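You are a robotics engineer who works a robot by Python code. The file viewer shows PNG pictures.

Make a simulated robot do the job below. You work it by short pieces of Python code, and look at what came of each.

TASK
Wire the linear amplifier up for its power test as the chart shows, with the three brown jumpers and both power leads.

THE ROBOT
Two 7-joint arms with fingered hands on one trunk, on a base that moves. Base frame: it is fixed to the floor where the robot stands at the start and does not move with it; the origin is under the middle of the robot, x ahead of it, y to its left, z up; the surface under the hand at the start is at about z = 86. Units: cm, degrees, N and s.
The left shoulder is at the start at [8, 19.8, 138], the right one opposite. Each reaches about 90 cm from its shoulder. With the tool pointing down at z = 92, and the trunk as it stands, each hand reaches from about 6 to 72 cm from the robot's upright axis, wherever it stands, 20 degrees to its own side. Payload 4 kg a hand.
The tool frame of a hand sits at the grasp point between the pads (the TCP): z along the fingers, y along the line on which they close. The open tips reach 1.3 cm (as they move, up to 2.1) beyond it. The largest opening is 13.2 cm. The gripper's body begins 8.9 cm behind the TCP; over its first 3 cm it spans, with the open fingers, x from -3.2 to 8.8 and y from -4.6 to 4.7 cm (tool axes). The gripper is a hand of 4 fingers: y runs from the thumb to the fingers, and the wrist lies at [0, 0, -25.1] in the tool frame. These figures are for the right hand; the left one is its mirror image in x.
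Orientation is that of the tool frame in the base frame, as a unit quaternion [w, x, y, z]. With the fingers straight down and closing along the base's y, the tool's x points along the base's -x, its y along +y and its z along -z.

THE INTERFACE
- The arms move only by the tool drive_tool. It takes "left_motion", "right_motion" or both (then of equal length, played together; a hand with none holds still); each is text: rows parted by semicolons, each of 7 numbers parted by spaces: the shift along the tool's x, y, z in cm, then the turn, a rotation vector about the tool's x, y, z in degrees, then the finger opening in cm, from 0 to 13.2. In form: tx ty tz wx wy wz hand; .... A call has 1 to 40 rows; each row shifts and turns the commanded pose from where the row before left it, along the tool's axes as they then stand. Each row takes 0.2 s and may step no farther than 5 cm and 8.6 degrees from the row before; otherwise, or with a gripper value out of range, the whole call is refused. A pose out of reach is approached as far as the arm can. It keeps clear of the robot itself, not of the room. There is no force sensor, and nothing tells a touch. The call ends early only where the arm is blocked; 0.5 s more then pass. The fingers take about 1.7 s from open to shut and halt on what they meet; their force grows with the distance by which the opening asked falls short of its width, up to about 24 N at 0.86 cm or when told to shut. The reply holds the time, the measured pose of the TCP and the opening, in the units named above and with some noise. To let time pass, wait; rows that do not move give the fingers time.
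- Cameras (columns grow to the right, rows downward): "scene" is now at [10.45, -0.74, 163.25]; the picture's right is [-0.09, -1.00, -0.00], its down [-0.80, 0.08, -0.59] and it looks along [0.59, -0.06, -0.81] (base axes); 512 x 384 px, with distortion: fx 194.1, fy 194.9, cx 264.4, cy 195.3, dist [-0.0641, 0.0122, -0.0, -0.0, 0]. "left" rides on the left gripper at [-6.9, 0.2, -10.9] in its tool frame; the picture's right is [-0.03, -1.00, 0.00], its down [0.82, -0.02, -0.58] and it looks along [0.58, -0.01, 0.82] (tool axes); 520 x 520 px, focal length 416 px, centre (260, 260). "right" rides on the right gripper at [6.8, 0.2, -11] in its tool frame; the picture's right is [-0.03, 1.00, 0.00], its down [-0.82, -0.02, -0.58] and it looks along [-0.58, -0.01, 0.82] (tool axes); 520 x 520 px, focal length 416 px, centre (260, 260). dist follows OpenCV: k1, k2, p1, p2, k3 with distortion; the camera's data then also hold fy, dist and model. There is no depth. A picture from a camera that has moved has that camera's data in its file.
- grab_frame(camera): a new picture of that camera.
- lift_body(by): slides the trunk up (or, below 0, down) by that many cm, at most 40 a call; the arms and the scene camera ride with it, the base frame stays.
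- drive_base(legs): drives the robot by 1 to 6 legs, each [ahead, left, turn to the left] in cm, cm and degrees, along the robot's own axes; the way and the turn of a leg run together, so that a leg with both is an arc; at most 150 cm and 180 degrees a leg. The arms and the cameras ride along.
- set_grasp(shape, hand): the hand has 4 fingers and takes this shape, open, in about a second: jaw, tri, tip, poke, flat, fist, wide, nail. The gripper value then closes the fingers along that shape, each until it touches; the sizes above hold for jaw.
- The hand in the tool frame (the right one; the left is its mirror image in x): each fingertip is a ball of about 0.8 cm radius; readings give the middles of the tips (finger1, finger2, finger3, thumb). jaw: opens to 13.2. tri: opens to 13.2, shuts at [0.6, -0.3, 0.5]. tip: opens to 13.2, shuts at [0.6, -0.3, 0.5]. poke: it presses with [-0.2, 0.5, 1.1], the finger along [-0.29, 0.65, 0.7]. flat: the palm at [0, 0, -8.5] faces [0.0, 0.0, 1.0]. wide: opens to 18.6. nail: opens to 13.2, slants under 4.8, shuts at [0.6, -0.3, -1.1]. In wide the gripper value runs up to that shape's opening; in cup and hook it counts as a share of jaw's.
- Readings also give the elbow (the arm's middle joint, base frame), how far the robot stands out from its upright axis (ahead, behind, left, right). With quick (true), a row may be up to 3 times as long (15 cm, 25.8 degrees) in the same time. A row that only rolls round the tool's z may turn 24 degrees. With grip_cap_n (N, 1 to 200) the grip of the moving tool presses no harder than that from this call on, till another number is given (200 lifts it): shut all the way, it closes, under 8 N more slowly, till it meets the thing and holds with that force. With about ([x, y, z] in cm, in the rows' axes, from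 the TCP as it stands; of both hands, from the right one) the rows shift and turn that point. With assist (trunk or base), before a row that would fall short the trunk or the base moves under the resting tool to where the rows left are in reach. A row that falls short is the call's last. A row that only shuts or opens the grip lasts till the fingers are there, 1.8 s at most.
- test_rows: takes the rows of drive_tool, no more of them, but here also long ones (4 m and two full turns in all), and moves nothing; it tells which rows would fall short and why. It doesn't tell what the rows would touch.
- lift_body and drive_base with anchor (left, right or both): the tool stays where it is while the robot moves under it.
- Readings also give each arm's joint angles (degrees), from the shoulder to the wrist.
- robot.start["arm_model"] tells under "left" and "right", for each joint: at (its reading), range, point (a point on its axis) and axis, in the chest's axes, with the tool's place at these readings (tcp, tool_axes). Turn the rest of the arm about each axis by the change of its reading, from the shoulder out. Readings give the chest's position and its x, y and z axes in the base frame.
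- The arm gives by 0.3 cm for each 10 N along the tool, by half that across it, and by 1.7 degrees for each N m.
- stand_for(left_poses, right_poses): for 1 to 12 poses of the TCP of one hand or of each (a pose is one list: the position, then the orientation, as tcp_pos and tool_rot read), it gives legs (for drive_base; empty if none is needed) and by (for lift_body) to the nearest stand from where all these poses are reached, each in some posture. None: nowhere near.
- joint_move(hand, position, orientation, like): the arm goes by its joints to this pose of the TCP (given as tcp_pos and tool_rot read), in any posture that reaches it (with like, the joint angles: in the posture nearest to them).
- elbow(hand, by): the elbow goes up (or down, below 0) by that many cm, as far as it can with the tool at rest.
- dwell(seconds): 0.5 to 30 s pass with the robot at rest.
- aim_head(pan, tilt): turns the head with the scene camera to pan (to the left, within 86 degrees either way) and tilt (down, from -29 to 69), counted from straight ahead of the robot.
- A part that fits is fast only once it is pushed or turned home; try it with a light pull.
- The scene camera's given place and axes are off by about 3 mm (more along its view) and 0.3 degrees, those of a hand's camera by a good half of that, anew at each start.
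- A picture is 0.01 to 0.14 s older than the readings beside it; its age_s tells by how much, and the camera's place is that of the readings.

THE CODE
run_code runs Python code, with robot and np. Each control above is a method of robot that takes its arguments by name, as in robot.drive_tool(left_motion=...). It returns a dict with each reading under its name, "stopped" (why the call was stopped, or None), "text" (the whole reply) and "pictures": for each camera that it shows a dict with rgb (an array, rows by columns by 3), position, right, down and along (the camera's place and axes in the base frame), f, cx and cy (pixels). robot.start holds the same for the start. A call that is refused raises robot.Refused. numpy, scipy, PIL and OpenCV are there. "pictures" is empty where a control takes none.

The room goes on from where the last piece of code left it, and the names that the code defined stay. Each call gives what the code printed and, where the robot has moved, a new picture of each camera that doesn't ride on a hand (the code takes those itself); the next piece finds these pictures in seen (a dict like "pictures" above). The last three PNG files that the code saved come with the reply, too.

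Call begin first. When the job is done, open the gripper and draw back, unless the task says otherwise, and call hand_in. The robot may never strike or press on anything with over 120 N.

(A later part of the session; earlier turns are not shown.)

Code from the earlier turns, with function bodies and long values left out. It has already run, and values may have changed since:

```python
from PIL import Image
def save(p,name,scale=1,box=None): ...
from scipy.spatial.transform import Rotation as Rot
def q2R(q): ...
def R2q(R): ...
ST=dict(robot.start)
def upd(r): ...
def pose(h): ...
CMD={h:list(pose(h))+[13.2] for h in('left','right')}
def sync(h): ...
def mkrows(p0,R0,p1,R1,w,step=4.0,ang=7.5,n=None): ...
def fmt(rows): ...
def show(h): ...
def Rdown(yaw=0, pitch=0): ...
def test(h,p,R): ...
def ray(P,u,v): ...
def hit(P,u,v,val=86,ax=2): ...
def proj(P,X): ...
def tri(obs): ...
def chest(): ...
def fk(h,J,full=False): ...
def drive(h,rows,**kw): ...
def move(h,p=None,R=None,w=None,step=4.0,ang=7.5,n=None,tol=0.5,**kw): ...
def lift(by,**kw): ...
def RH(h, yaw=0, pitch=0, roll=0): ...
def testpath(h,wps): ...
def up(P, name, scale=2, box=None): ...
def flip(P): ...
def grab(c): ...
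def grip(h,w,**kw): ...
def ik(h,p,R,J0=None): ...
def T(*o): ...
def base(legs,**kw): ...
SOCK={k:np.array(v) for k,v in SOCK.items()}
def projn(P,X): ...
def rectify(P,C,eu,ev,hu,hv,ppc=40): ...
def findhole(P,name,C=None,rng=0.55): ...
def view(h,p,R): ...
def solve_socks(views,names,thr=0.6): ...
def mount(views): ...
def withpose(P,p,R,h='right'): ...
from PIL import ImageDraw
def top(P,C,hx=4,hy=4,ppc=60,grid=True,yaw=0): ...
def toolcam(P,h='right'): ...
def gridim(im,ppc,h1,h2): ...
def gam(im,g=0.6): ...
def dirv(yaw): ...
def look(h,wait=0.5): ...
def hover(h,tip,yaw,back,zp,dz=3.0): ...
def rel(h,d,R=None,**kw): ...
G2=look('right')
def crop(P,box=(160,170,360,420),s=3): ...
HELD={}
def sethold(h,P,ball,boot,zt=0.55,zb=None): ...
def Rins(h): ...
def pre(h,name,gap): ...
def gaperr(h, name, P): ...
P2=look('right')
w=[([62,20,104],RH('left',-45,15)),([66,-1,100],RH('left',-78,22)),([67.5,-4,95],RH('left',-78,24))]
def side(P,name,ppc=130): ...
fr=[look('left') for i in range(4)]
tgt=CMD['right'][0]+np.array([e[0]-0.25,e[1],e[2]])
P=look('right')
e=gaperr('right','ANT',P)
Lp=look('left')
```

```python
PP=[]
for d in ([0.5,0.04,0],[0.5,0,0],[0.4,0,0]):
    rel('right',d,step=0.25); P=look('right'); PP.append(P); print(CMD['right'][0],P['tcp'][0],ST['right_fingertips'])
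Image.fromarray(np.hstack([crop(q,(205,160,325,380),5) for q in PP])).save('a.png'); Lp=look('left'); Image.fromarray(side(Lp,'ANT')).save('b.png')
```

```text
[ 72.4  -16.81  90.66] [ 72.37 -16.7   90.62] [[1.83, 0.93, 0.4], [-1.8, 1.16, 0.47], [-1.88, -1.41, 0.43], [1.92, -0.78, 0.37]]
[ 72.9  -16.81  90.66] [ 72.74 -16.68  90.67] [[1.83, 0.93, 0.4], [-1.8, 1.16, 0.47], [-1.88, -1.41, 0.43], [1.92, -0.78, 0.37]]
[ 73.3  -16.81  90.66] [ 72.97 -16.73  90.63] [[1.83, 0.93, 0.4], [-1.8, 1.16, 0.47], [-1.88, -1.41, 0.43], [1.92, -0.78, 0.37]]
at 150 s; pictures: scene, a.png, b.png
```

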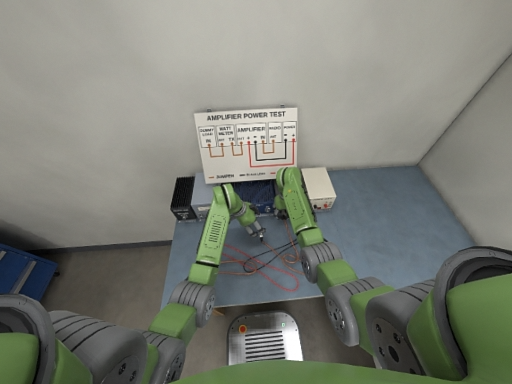

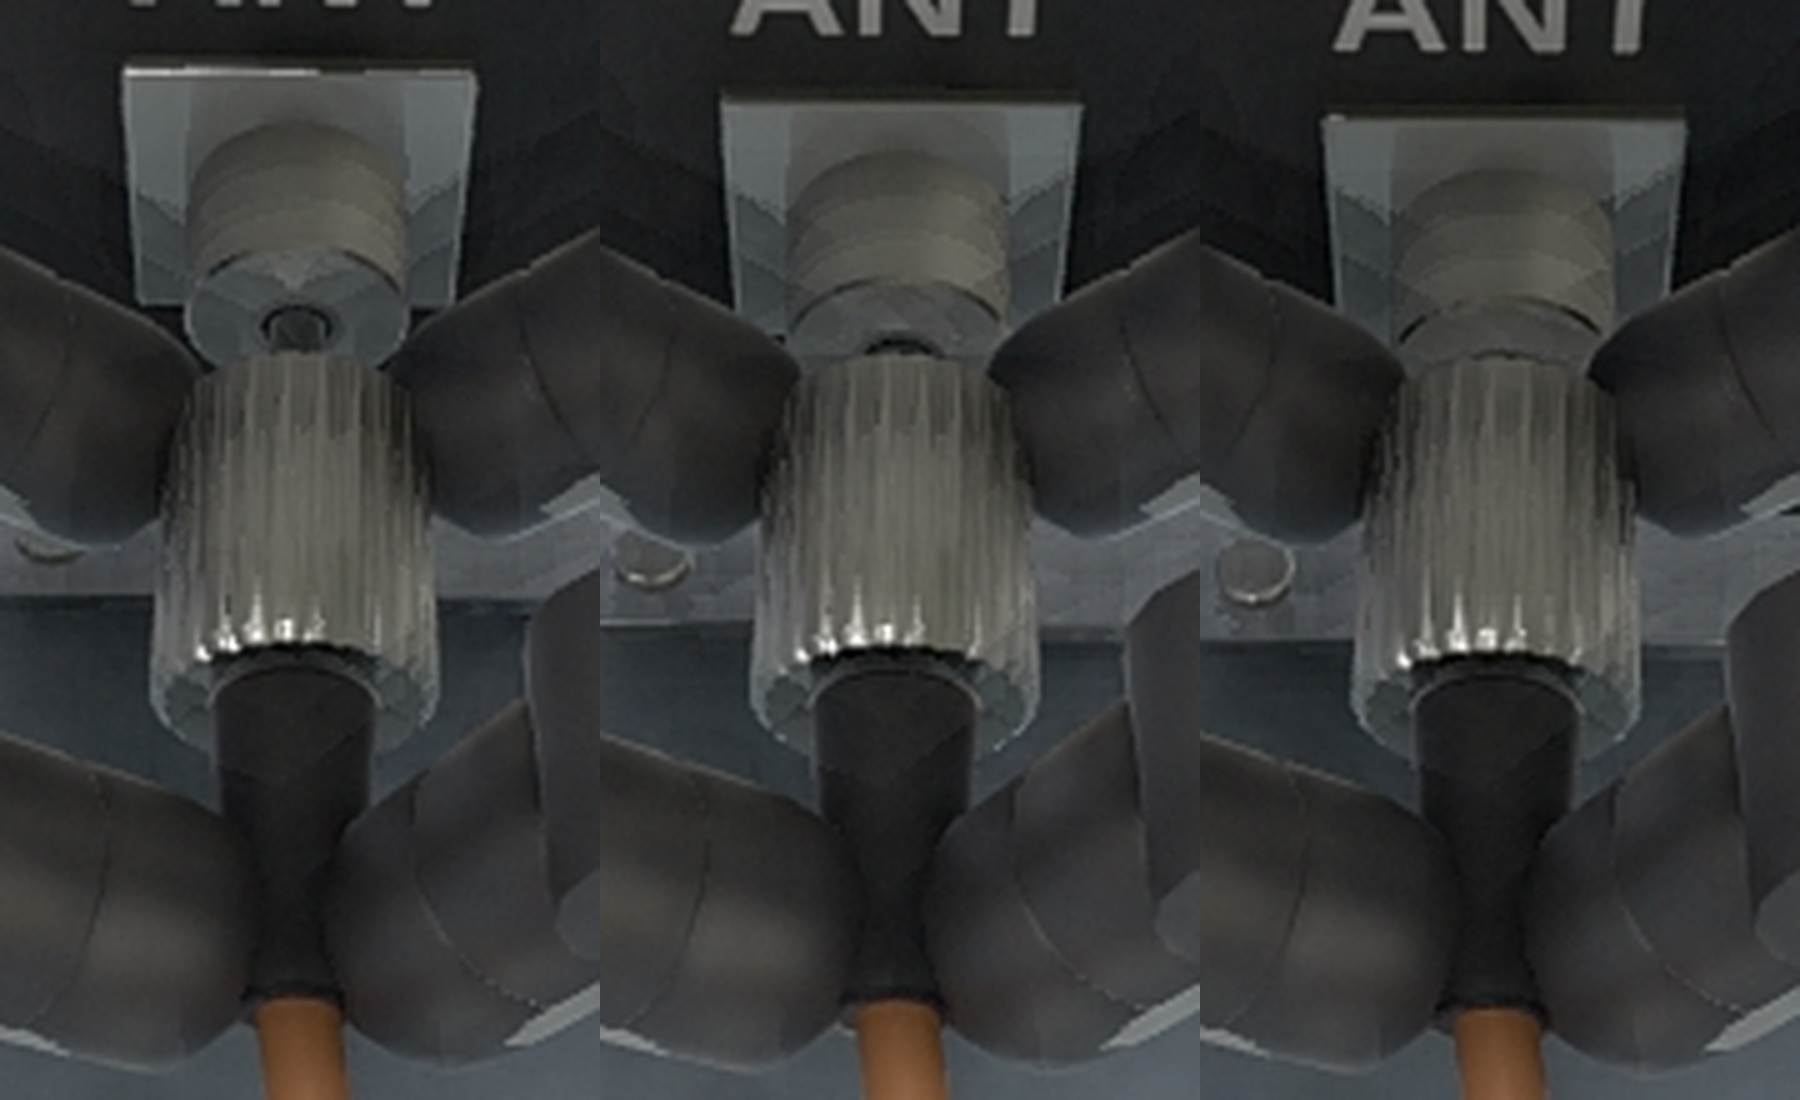

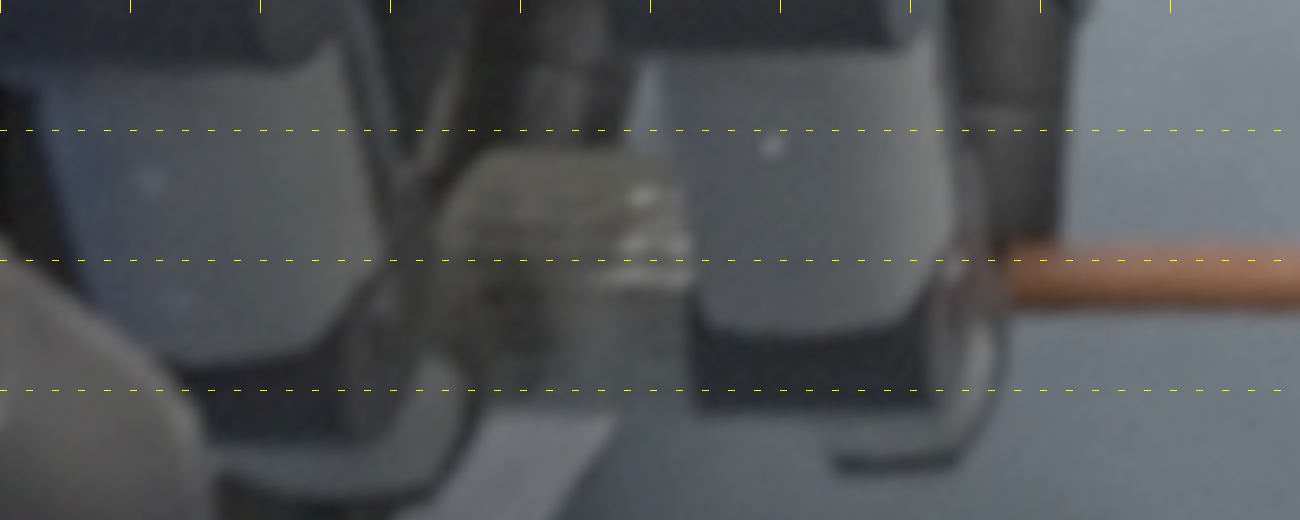

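```python
PP=[]
for d in ([0.35,0,0],[0.35,0,0]):
    rel('right',d,step=0.2); P=look('right'); PP.append(P); print(CMD['right'][0],P['tcp'][0],np.degrees(Rot.from_matrix(P['tcp'][1]@CMD['right'][1].T).as_rotvec()),ST['right_fingertips'])
Image.fromarray(np.hstack([crop(q,(205,160,325,380),5) for q in PP])).save('a.png'); Lp=look('left'); Image.fromarray(side(Lp,'ANT')).save('b.png')
```

```text
err [-0.56  0.2  -0.07] 0.3
[ 73.65 -16.81  90.66] [ 73.17 -16.78  90.53] [-0.    0.23 -0.15] [[1.83, 0.93, 0.4], [-1.77, 1.21, 0.48], [-1.88, -1.41, 0.43], [1.97, -0.77, 0.41]]
  err [-0.57  0.08 -0.06] 0.3
[ 74.   -16.81  90.66] [ 73.43 -16.74  90.61] [-0.    0.23 -0.15] [[1.83, 0.93, 0.4], [-1.8, 1.11, 0.42], [-1.88, -1.41, 0.43], [1.97, -0.77, 0.41]]
at 152 s; pictures: scene, a.png, b.png
```

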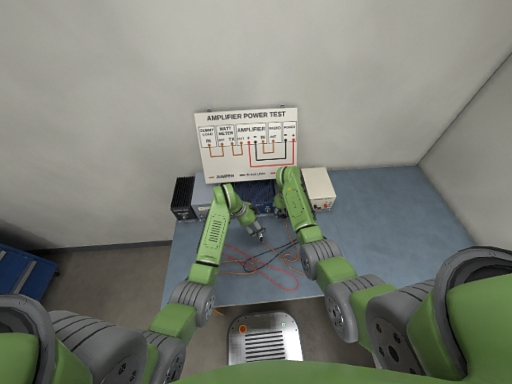

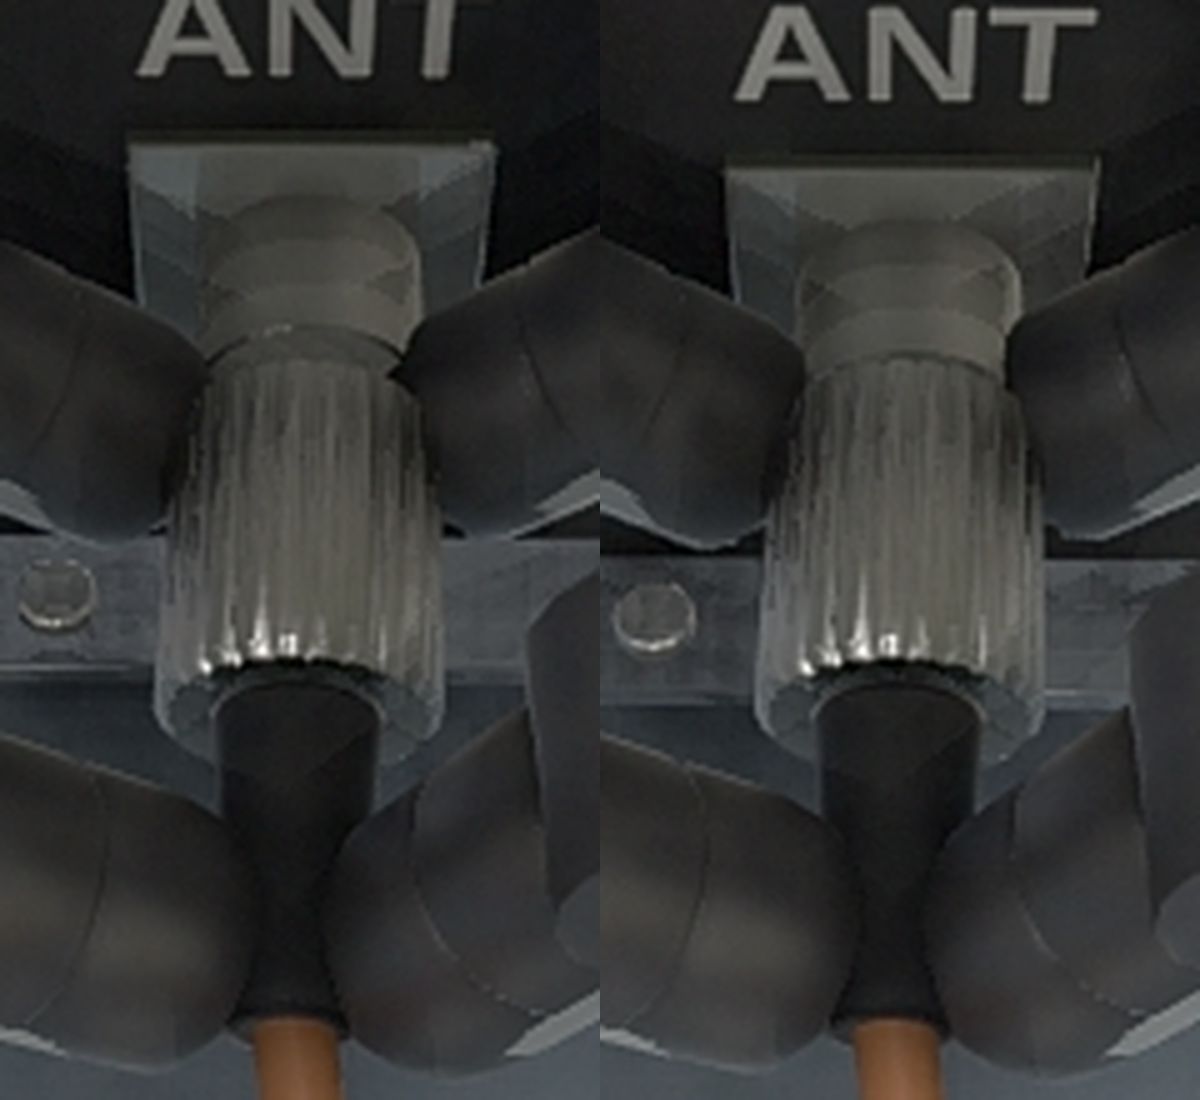

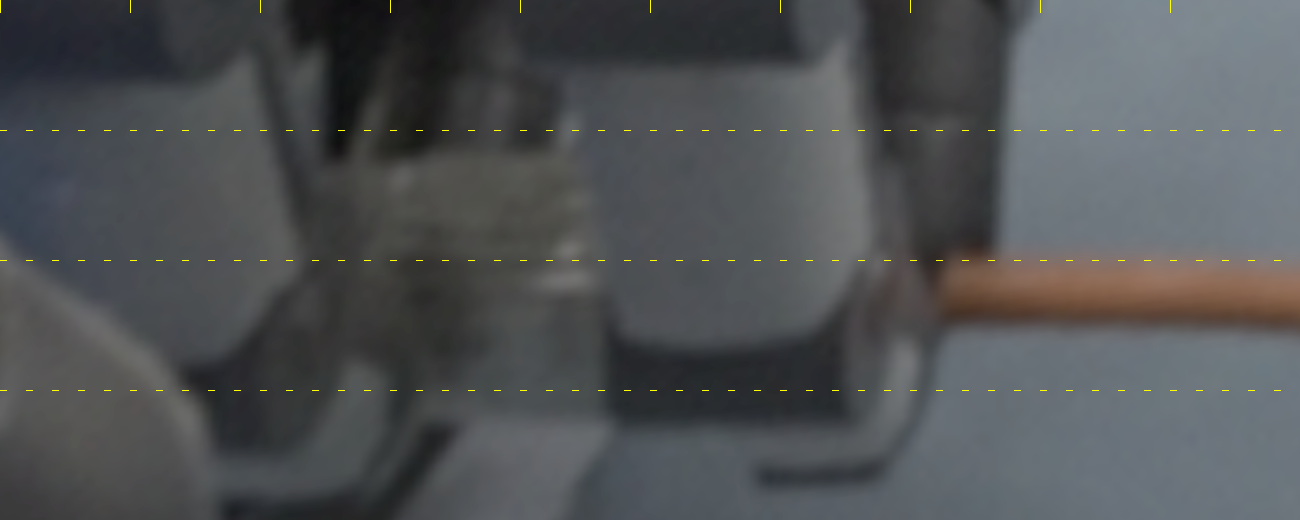

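```python
for d in ([0.3,0,0],[0.3,0,0]):
    rel('right',d,step=0.2,tol=2); P=look('right'); PP.append(P); print(CMD['right'][0],P['tcp'][0],np.degrees(Rot.from_matrix(P['tcp'][1]@CMD['right'][1].T).as_rotvec()),ST['right_fingertips'])
Image.fromarray(np.hstack([crop(q,(205,160,325,380),5) for q in PP[1:]])).save('a.png'); Lp=look('left'); Image.fromarray(side(Lp,'ANT')).save('b.png')
```

```text
[ 74.3  -16.81  90.66] [ 73.47 -16.75  90.57] [ 0.11  0.46 -0.15] [[1.83, 0.93, 0.4], [-1.8, 1.11, 0.42], [-1.81, -1.3, 0.44], [1.97, -0.77, 0.41]]
[ 74.6  -16.81  90.66] [ 73.6  -16.79  90.45] [ 0.1   0.69 -0.38] [[1.83, 0.93, 0.4], [-1.8, 1.11, 0.42], [-1.73, -1.27, 0.42], [1.97, -0.77, 0.41]]
at 155 s; pictures: scene, a.png, b.png
```

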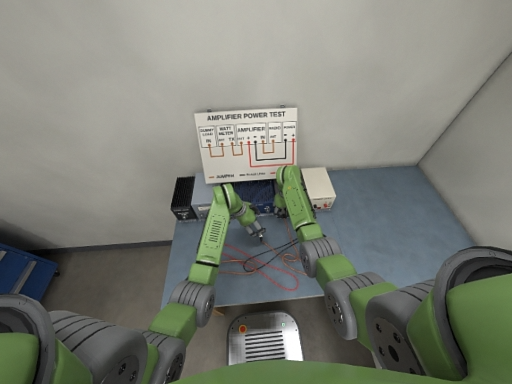

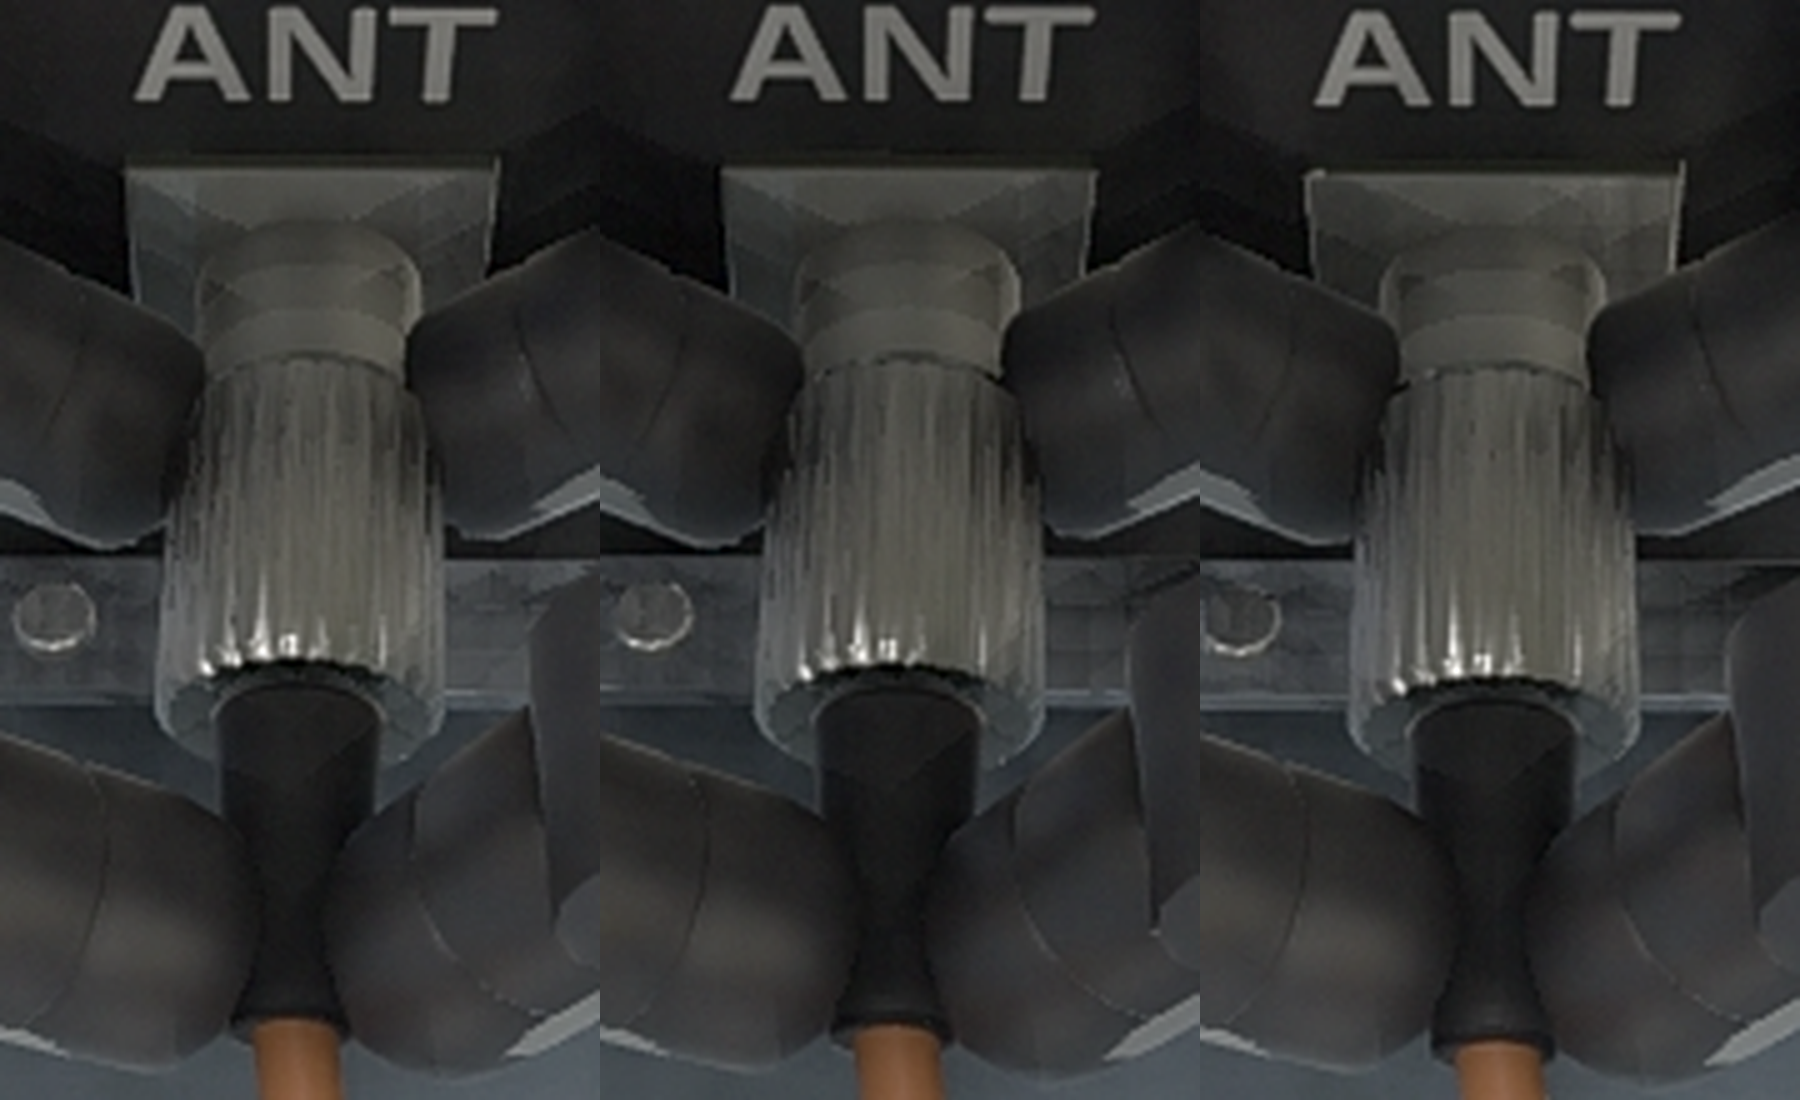

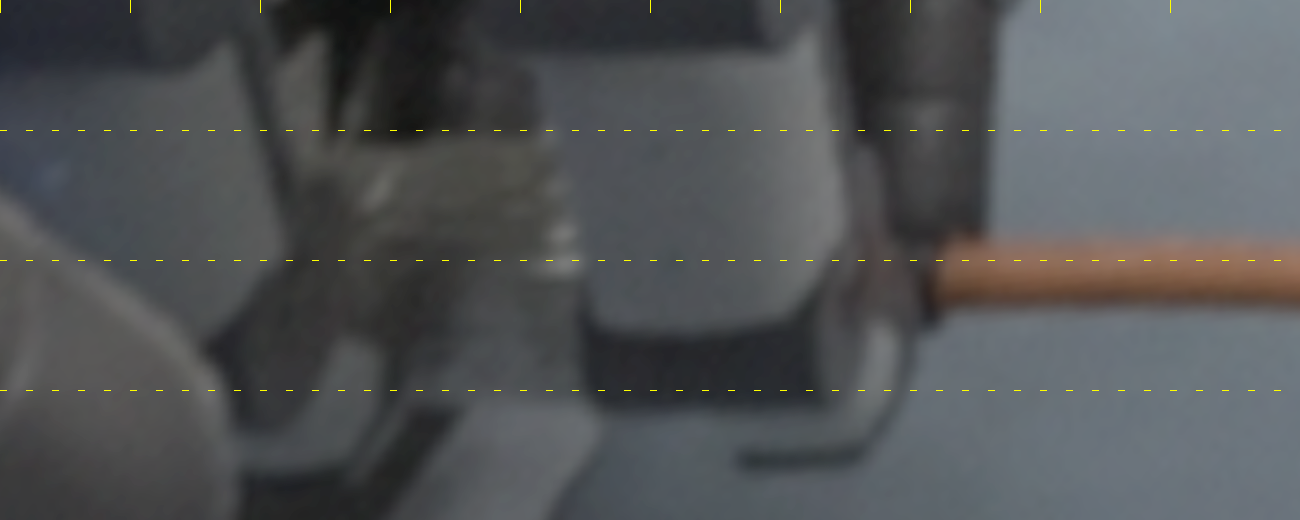

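```python
move('right',[73.6,-16.81,90.66],step=0.3,tol=2); a0=look('left'); r0=look('right'); print(r0['tcp'][0])
grip('right',0,grip_cap_n=2); 
rel('right',[-0.6,0,0],step=0.2,tol=2); a1=look('left'); r1=look('right'); print(r1['tcp'][0])
grip('right',2.8,grip_cap_n=200); 
rel('right',[-0.5,0,0],step=0.5); rel('right',[-0.5,0,4],step=1.5); a2=look('left'); r2=look('right')
Image.fromarray(np.vstack([side(q,'ANT',110) for q in (a0,a1,a2)])).save('b.png'); save(r2,'a.png',2)
```

```text
[ 73.56 -16.82  90.48]
[ 73.23 -16.86  90.94]
at 164 s; pictures: scene, b.png, a.png
```

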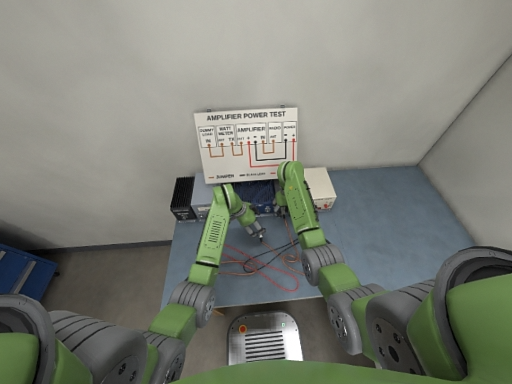

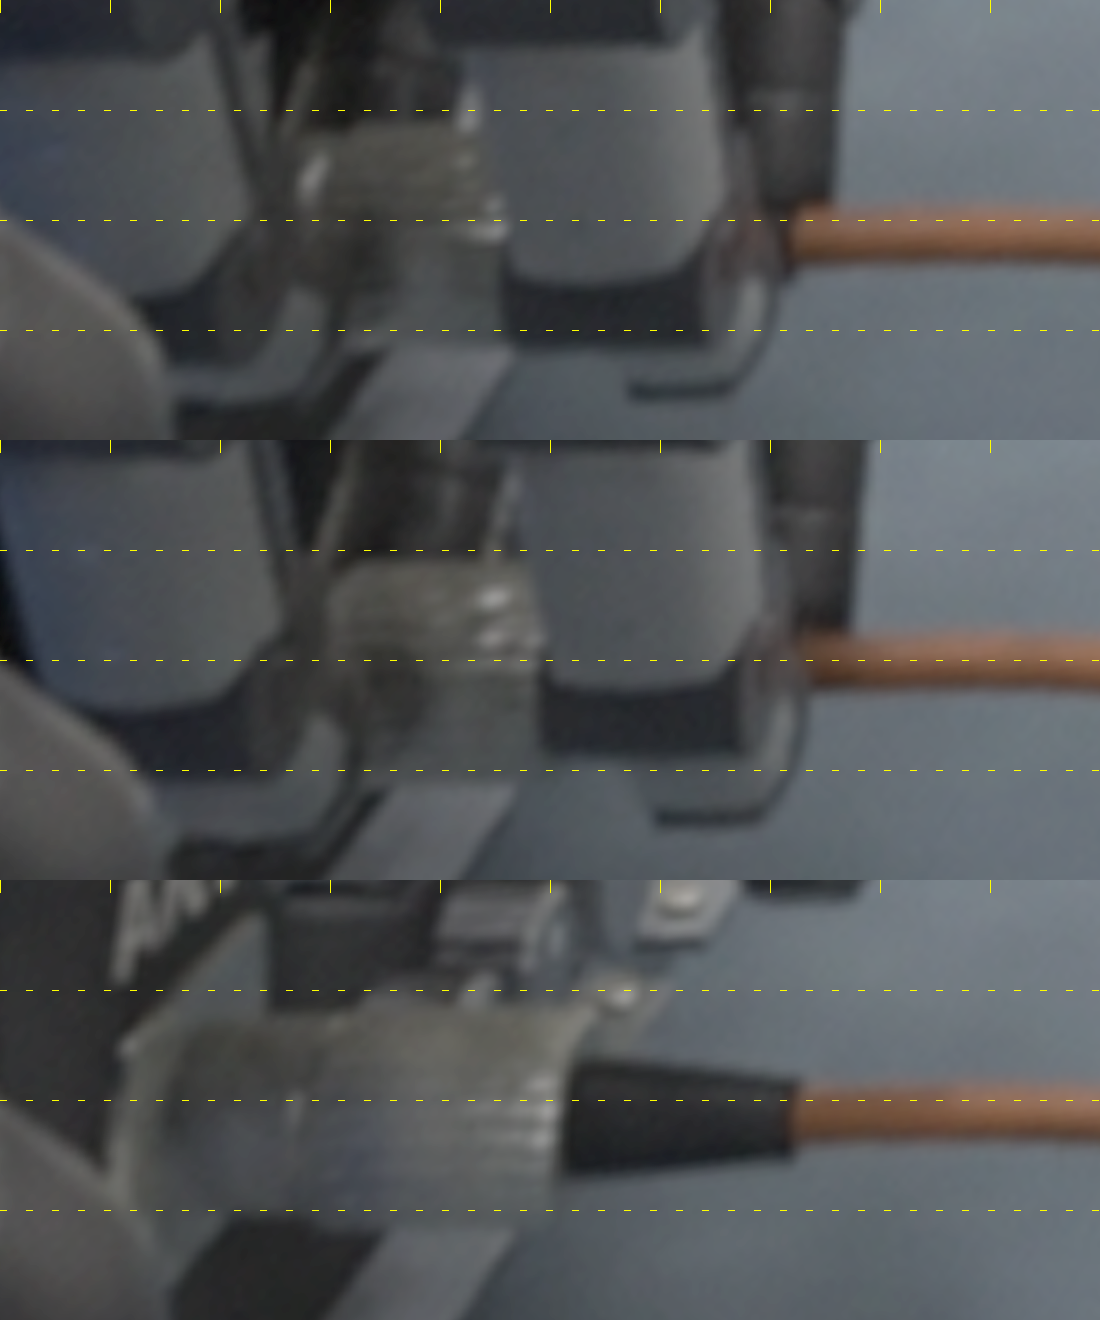

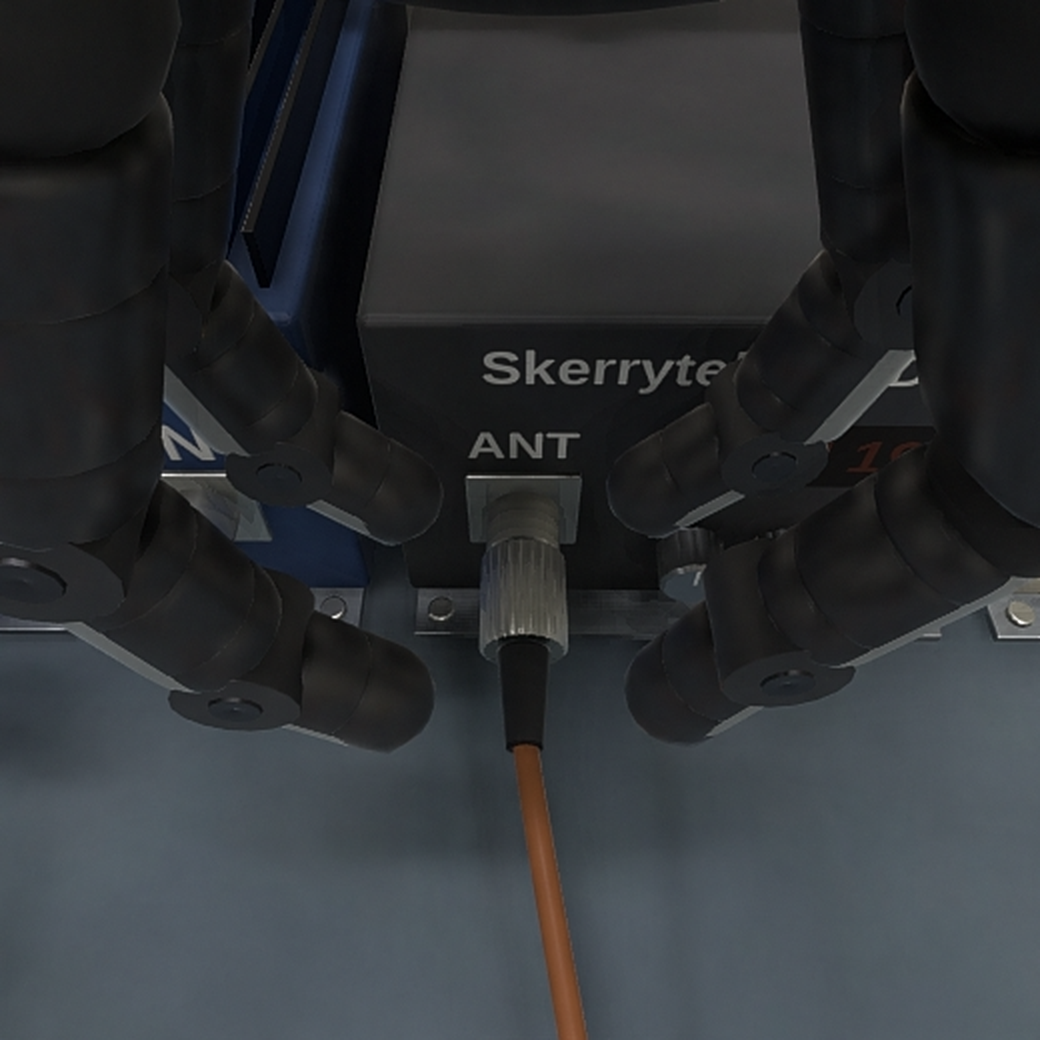

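```python
move('left',[66,0,101]); move('left',[64,16,102],RH('left',-70,20))
rel('right',[-3,0,2]); move('right',[63,-12,96],RH('right',0,0),w=3.0); P=look('right')
Image.fromarray(np.hstack([gam(top(P,[65,-12,86.95],5,4,90),0.8),np.array(Image.fromarray(gam(P['rgb'],0.8)).resize((900,900),Image.LANCZOS))])).save('a.png')
```

```text
at 169 s; pictures: scene, a.png
```

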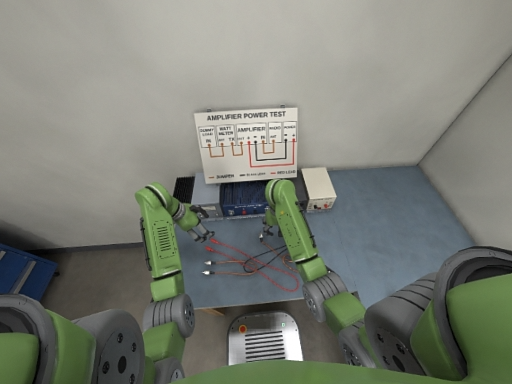

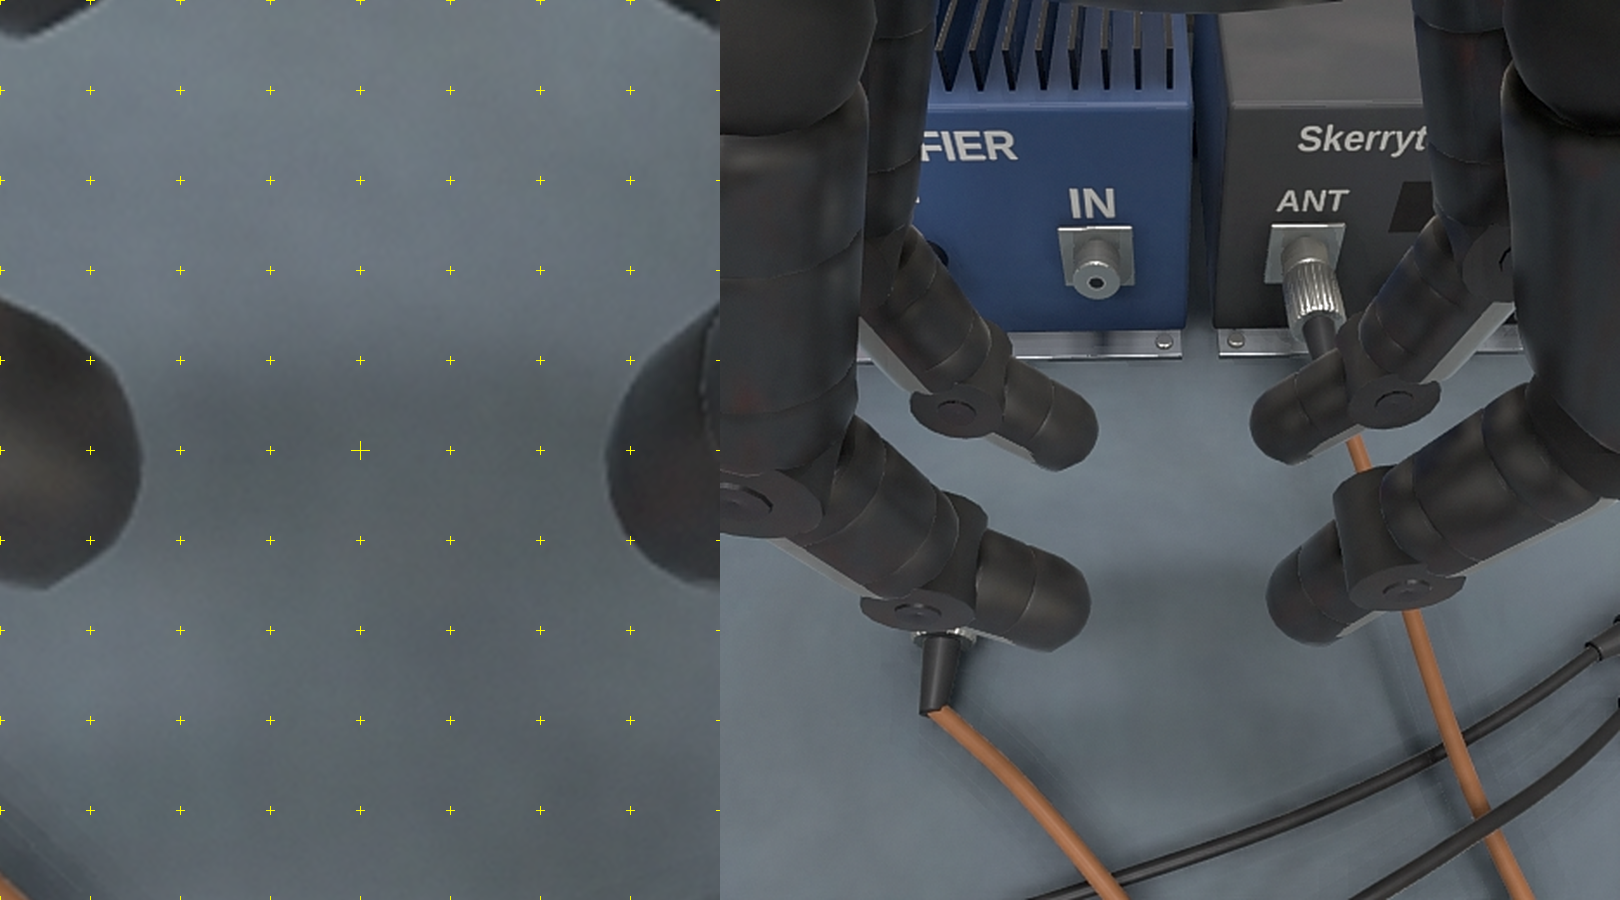

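```python
print(hit(P,(932-720)/900*520,712/900*520,86.95),hit(P,(945-720)/900*520,635/900*520,86.95))
P=hover('right',[66.3,-6.0],0,3.3,86.95,dz=4)
```

```text
[61.88 -5.43 86.95] [64.03 -5.44 86.95]
read-cmd [ 0.32  0.17 -0.17] 2.78
at 171 s; pictures: scene, a.png
```

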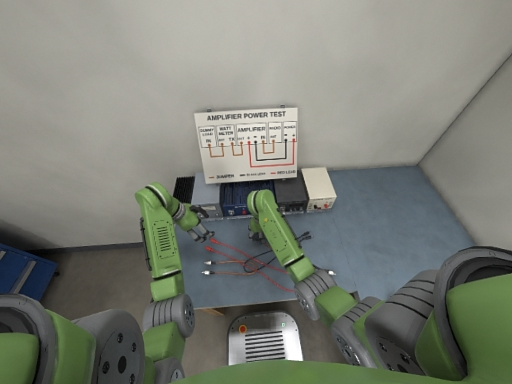

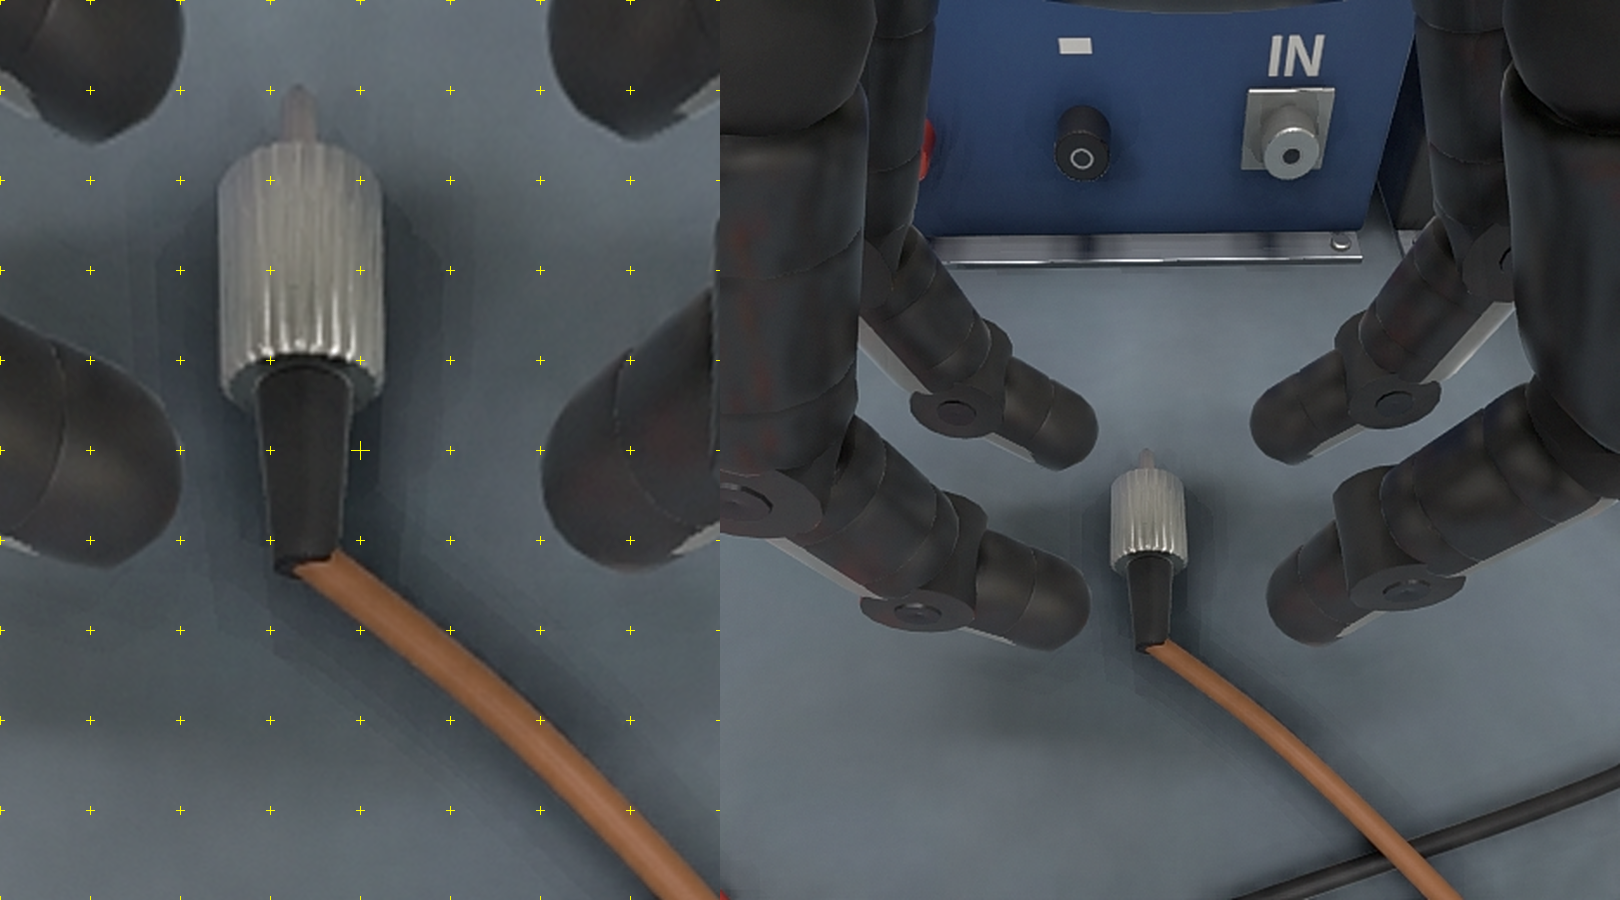

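```python
_hover=hover
def hover(h,tip,yaw,back,zp,dz=3.5):
    P=_hover(h,tip,yaw,back,zp,dz); P['hov']=(np.array([tip[0],tip[1],zp])-3*dirv(yaw),yaw); return P
P['hov']=(np.array([66.3,-6.0,86.95])-3*dirv(0),0)
def hovpt(P,u,v):
    C,yaw=P['hov']; return C+(450-v)/90*dirv(yaw)+(360-u)/90*dirv(yaw+90)
def pick(h,P,tippx,bootpx,back=3.35,z=87.47,w=None,up=3.2,close=True):
    a=hovpt(P,*tippx); b=hovpt(P,*bootpx); yaw=np.degrees(np.arctan2(a[1]-b[1],a[0]-b[0])); print('tip',a,'yaw %.1f len %.2f'%(yaw,np.linalg.norm(a-b)))
    off=CMD[h][0]-P['tcp'][0]; t=a-back*dirv(yaw)+off
    move(h,[t[0],t[1],z+1.8],RH(h,yaw),w=w,step=1.5); move(h,[t[0],t[1],z],step=0.6)
    G=look(h); print('down',G['tcp'][0])
    if not close: save(G,'b.png',2); return G
    return closelift(h,G,up)
def closelift(h,G,up=3.2):
    grip(h,0,grip_cap_n=7); G0=look(h); grip(h,0,grip_cap_n=200)
    rel(h,[0,0,up],step=0.8); G2=look(h); print(ST[h+'_width'],ST[h+'_fingertips'])
    Image.fromarray(np.hstack([crop(q,(200,190,330,400),4.5) for q in (G,G0,G2)])).save('a.png'); return G2
def cpx(u,v): return (200+(u-1170)/4.5,190+v/4.5)
G2=pick('right',P,(298,85),(305,563))
```

```text
tip [67.36 -5.31 86.95] yaw 0.8 len 5.31
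down [63.74 -5.39 87.4 ]
0.17 [[1.81, 1.42, 0.48], [-1.85, 1.46, 0.5], [-1.85, -1.14, 0.5], [1.96, -0.37, 0.52]]
at 178 s; pictures: scene, a.png
```

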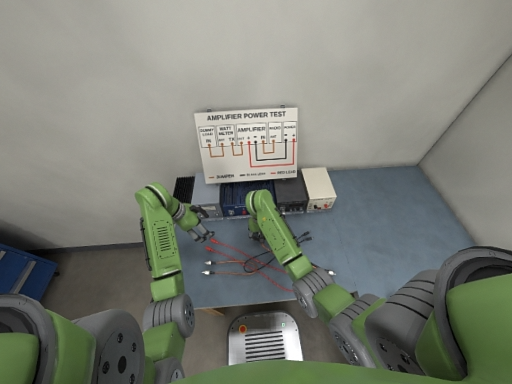

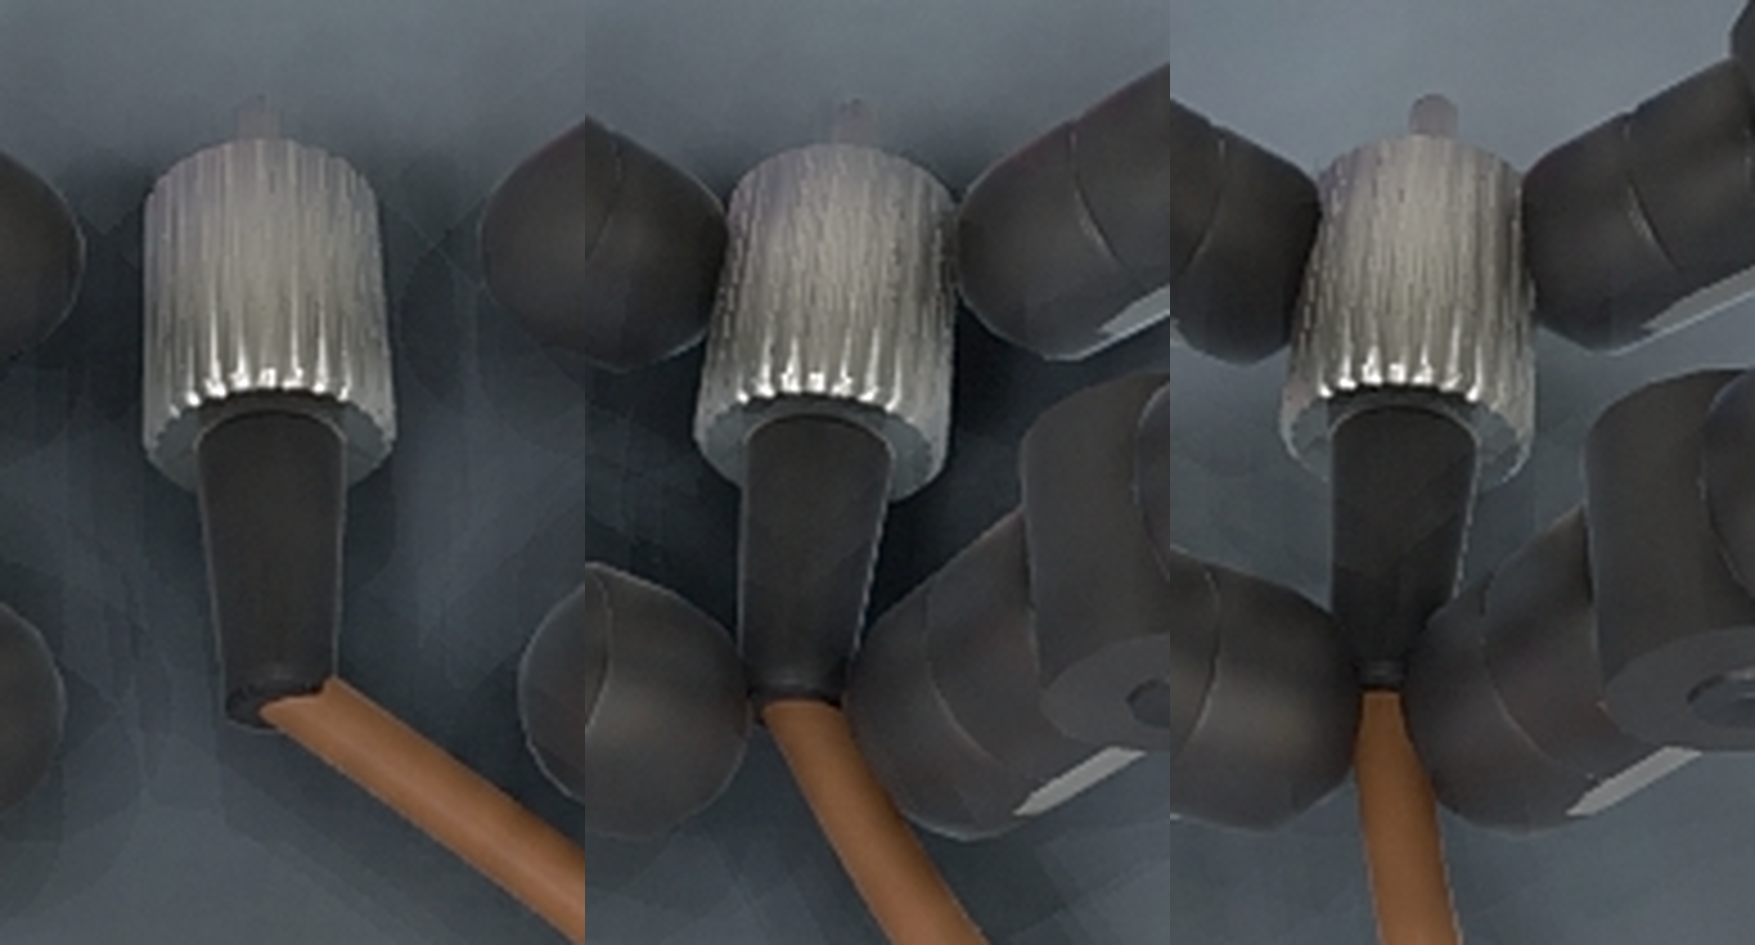

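```python
sethold('right',G2,cpx(1434,118),cpx(1383,700),0.40)
def approach(h,name,obs=None):
    move(h,*pre(h,name,2.2),step=1.5); P=look(h); e1=gaperr(h,name,P)
    move(h,CMD[h][0]+[1.2,e1[1],0],step=0.6); P=look(h); e=gaperr(h,name,P)
    u,v=HELD[h]['px']; im=Image.fromarray(crop(P,(200,150,330,390),5)); d=ImageDraw.Draw(im); d.ellipse([(u-200-5.3)*5,(v-150-5.3)*5,(u-200+5.3)*5,(v-150+5.3)*5],outline=(255,255,0)); im.save('a.png')
    return e
e=approach('right','IN')
move('left',[66,7,99],RH('left',-78,22)); move('left',[67.5,3.5,95],RH('left',-78,23))
def avg(h,n=3):
    fr=[look(h) for i in range(n)]; Q=dict(fr[-1]); Q['rgb']=np.mean([f['rgb'] for f in fr],0).astype(np.uint8); return Q
Image.fromarray(side(avg('left'),'IN')).save('b.png')
```

```text
tip [-3.4  -0.06  0.4 ] dir [-1.   -0.09  0.  ] len 5.21674361799957
hole-tip [ 2.16 -0.18  0.01] score 0.89 px [267.19 171.21] | cmd [69.5  -9.91 90.62] read [69.62 -9.73 90.57]
hole-tip [1.   0.15 0.09] score 0.86 px [256.81 190.68] | cmd [ 70.7  -10.1   90.62] read [ 70.63 -10.06  90.53]
at 185 s; pictures: scene, a.png, b.png
```

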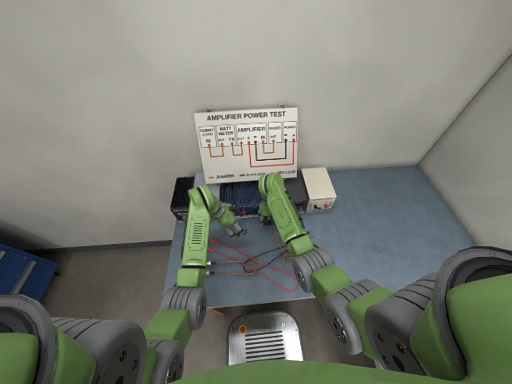

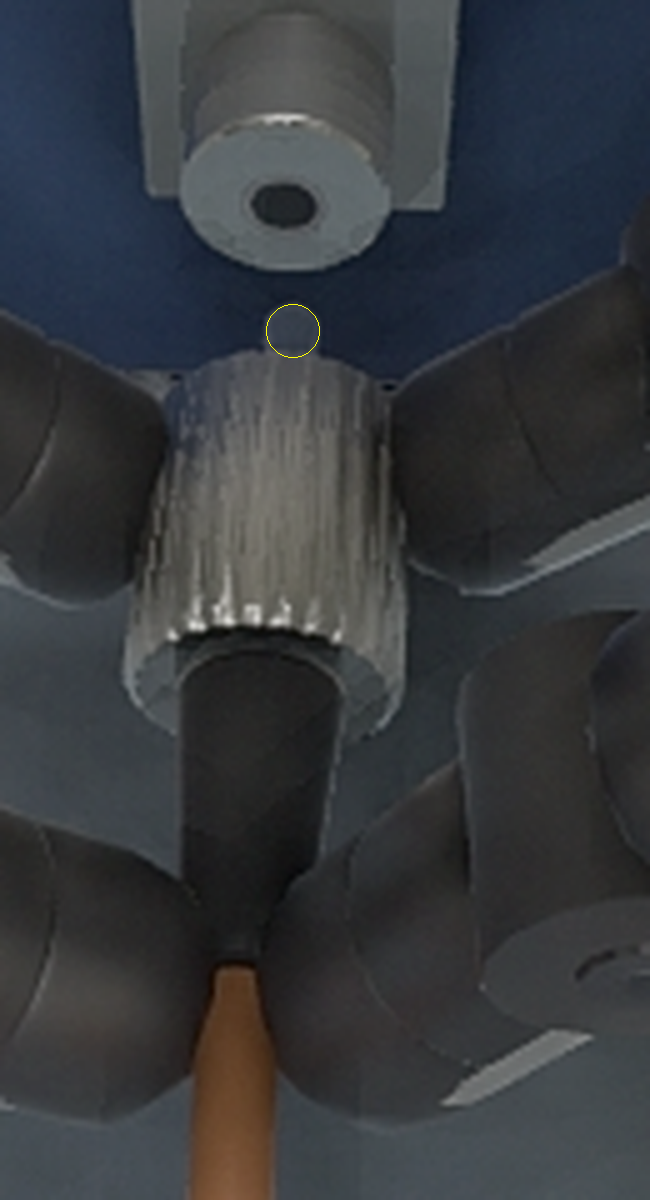

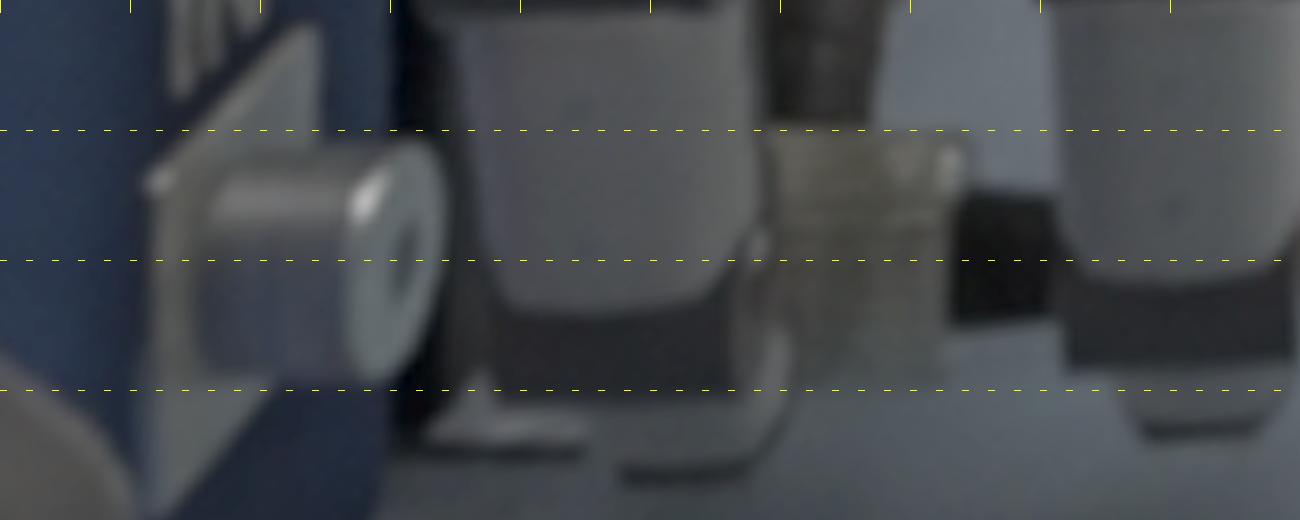

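```python
def servo(h,name,e,gap=0.4,kz=0.0,dz=0.0):
    t=CMD[h][0]+np.array([e[0]-gap,e[1]*0.7,kz*e[2]+dz])
    for i in range(6):
        move(h,t,step=0.5); P=look(h); e=gaperr(h,name,P)
        if abs(e[1])<0.075 and (kz==0 or abs(e[2])<0.13): break
        t=t+np.array([0,e[1]*0.6,kz*e[2]]); move(h,t-[0.5,0,0],step=0.5)
    return e,P
def push(h,steps,name,box=(205,160,325,380),s=3.6):
    PP=[look(h)]
    for d in steps:
        rel(h,[d,0,0],step=0.2,tol=2); P=look(h); PP.append(P); print(CMD[h][0],P['tcp'][0],'lag %.2f'%(CMD[h][0][0]-P['tcp'][0][0]))
    Image.fromarray(np.hstack([crop(q,box,s) for q in PP[-4:]])).save('a.png'); return PP
e,P=servo('right','IN',e)
Image.fromarray(side(look('left'),'IN')).save('b.png')
PP=push('right',[0.4,0.4],'IN',s=5)
```

```text
hole-tip [0.51 0.04 0.03] score 0.78 px [258.93 201.34] | cmd [71.3  -9.99 90.62] read [71.31 -9.94 90.65]
[71.7  -9.99 90.62] [71.67 -9.98 90.52] lag 0.03
[72.1  -9.99 90.62] [71.95 -9.94 90.69] lag 0.15
at 191 s; pictures: scene, b.png, a.png
```

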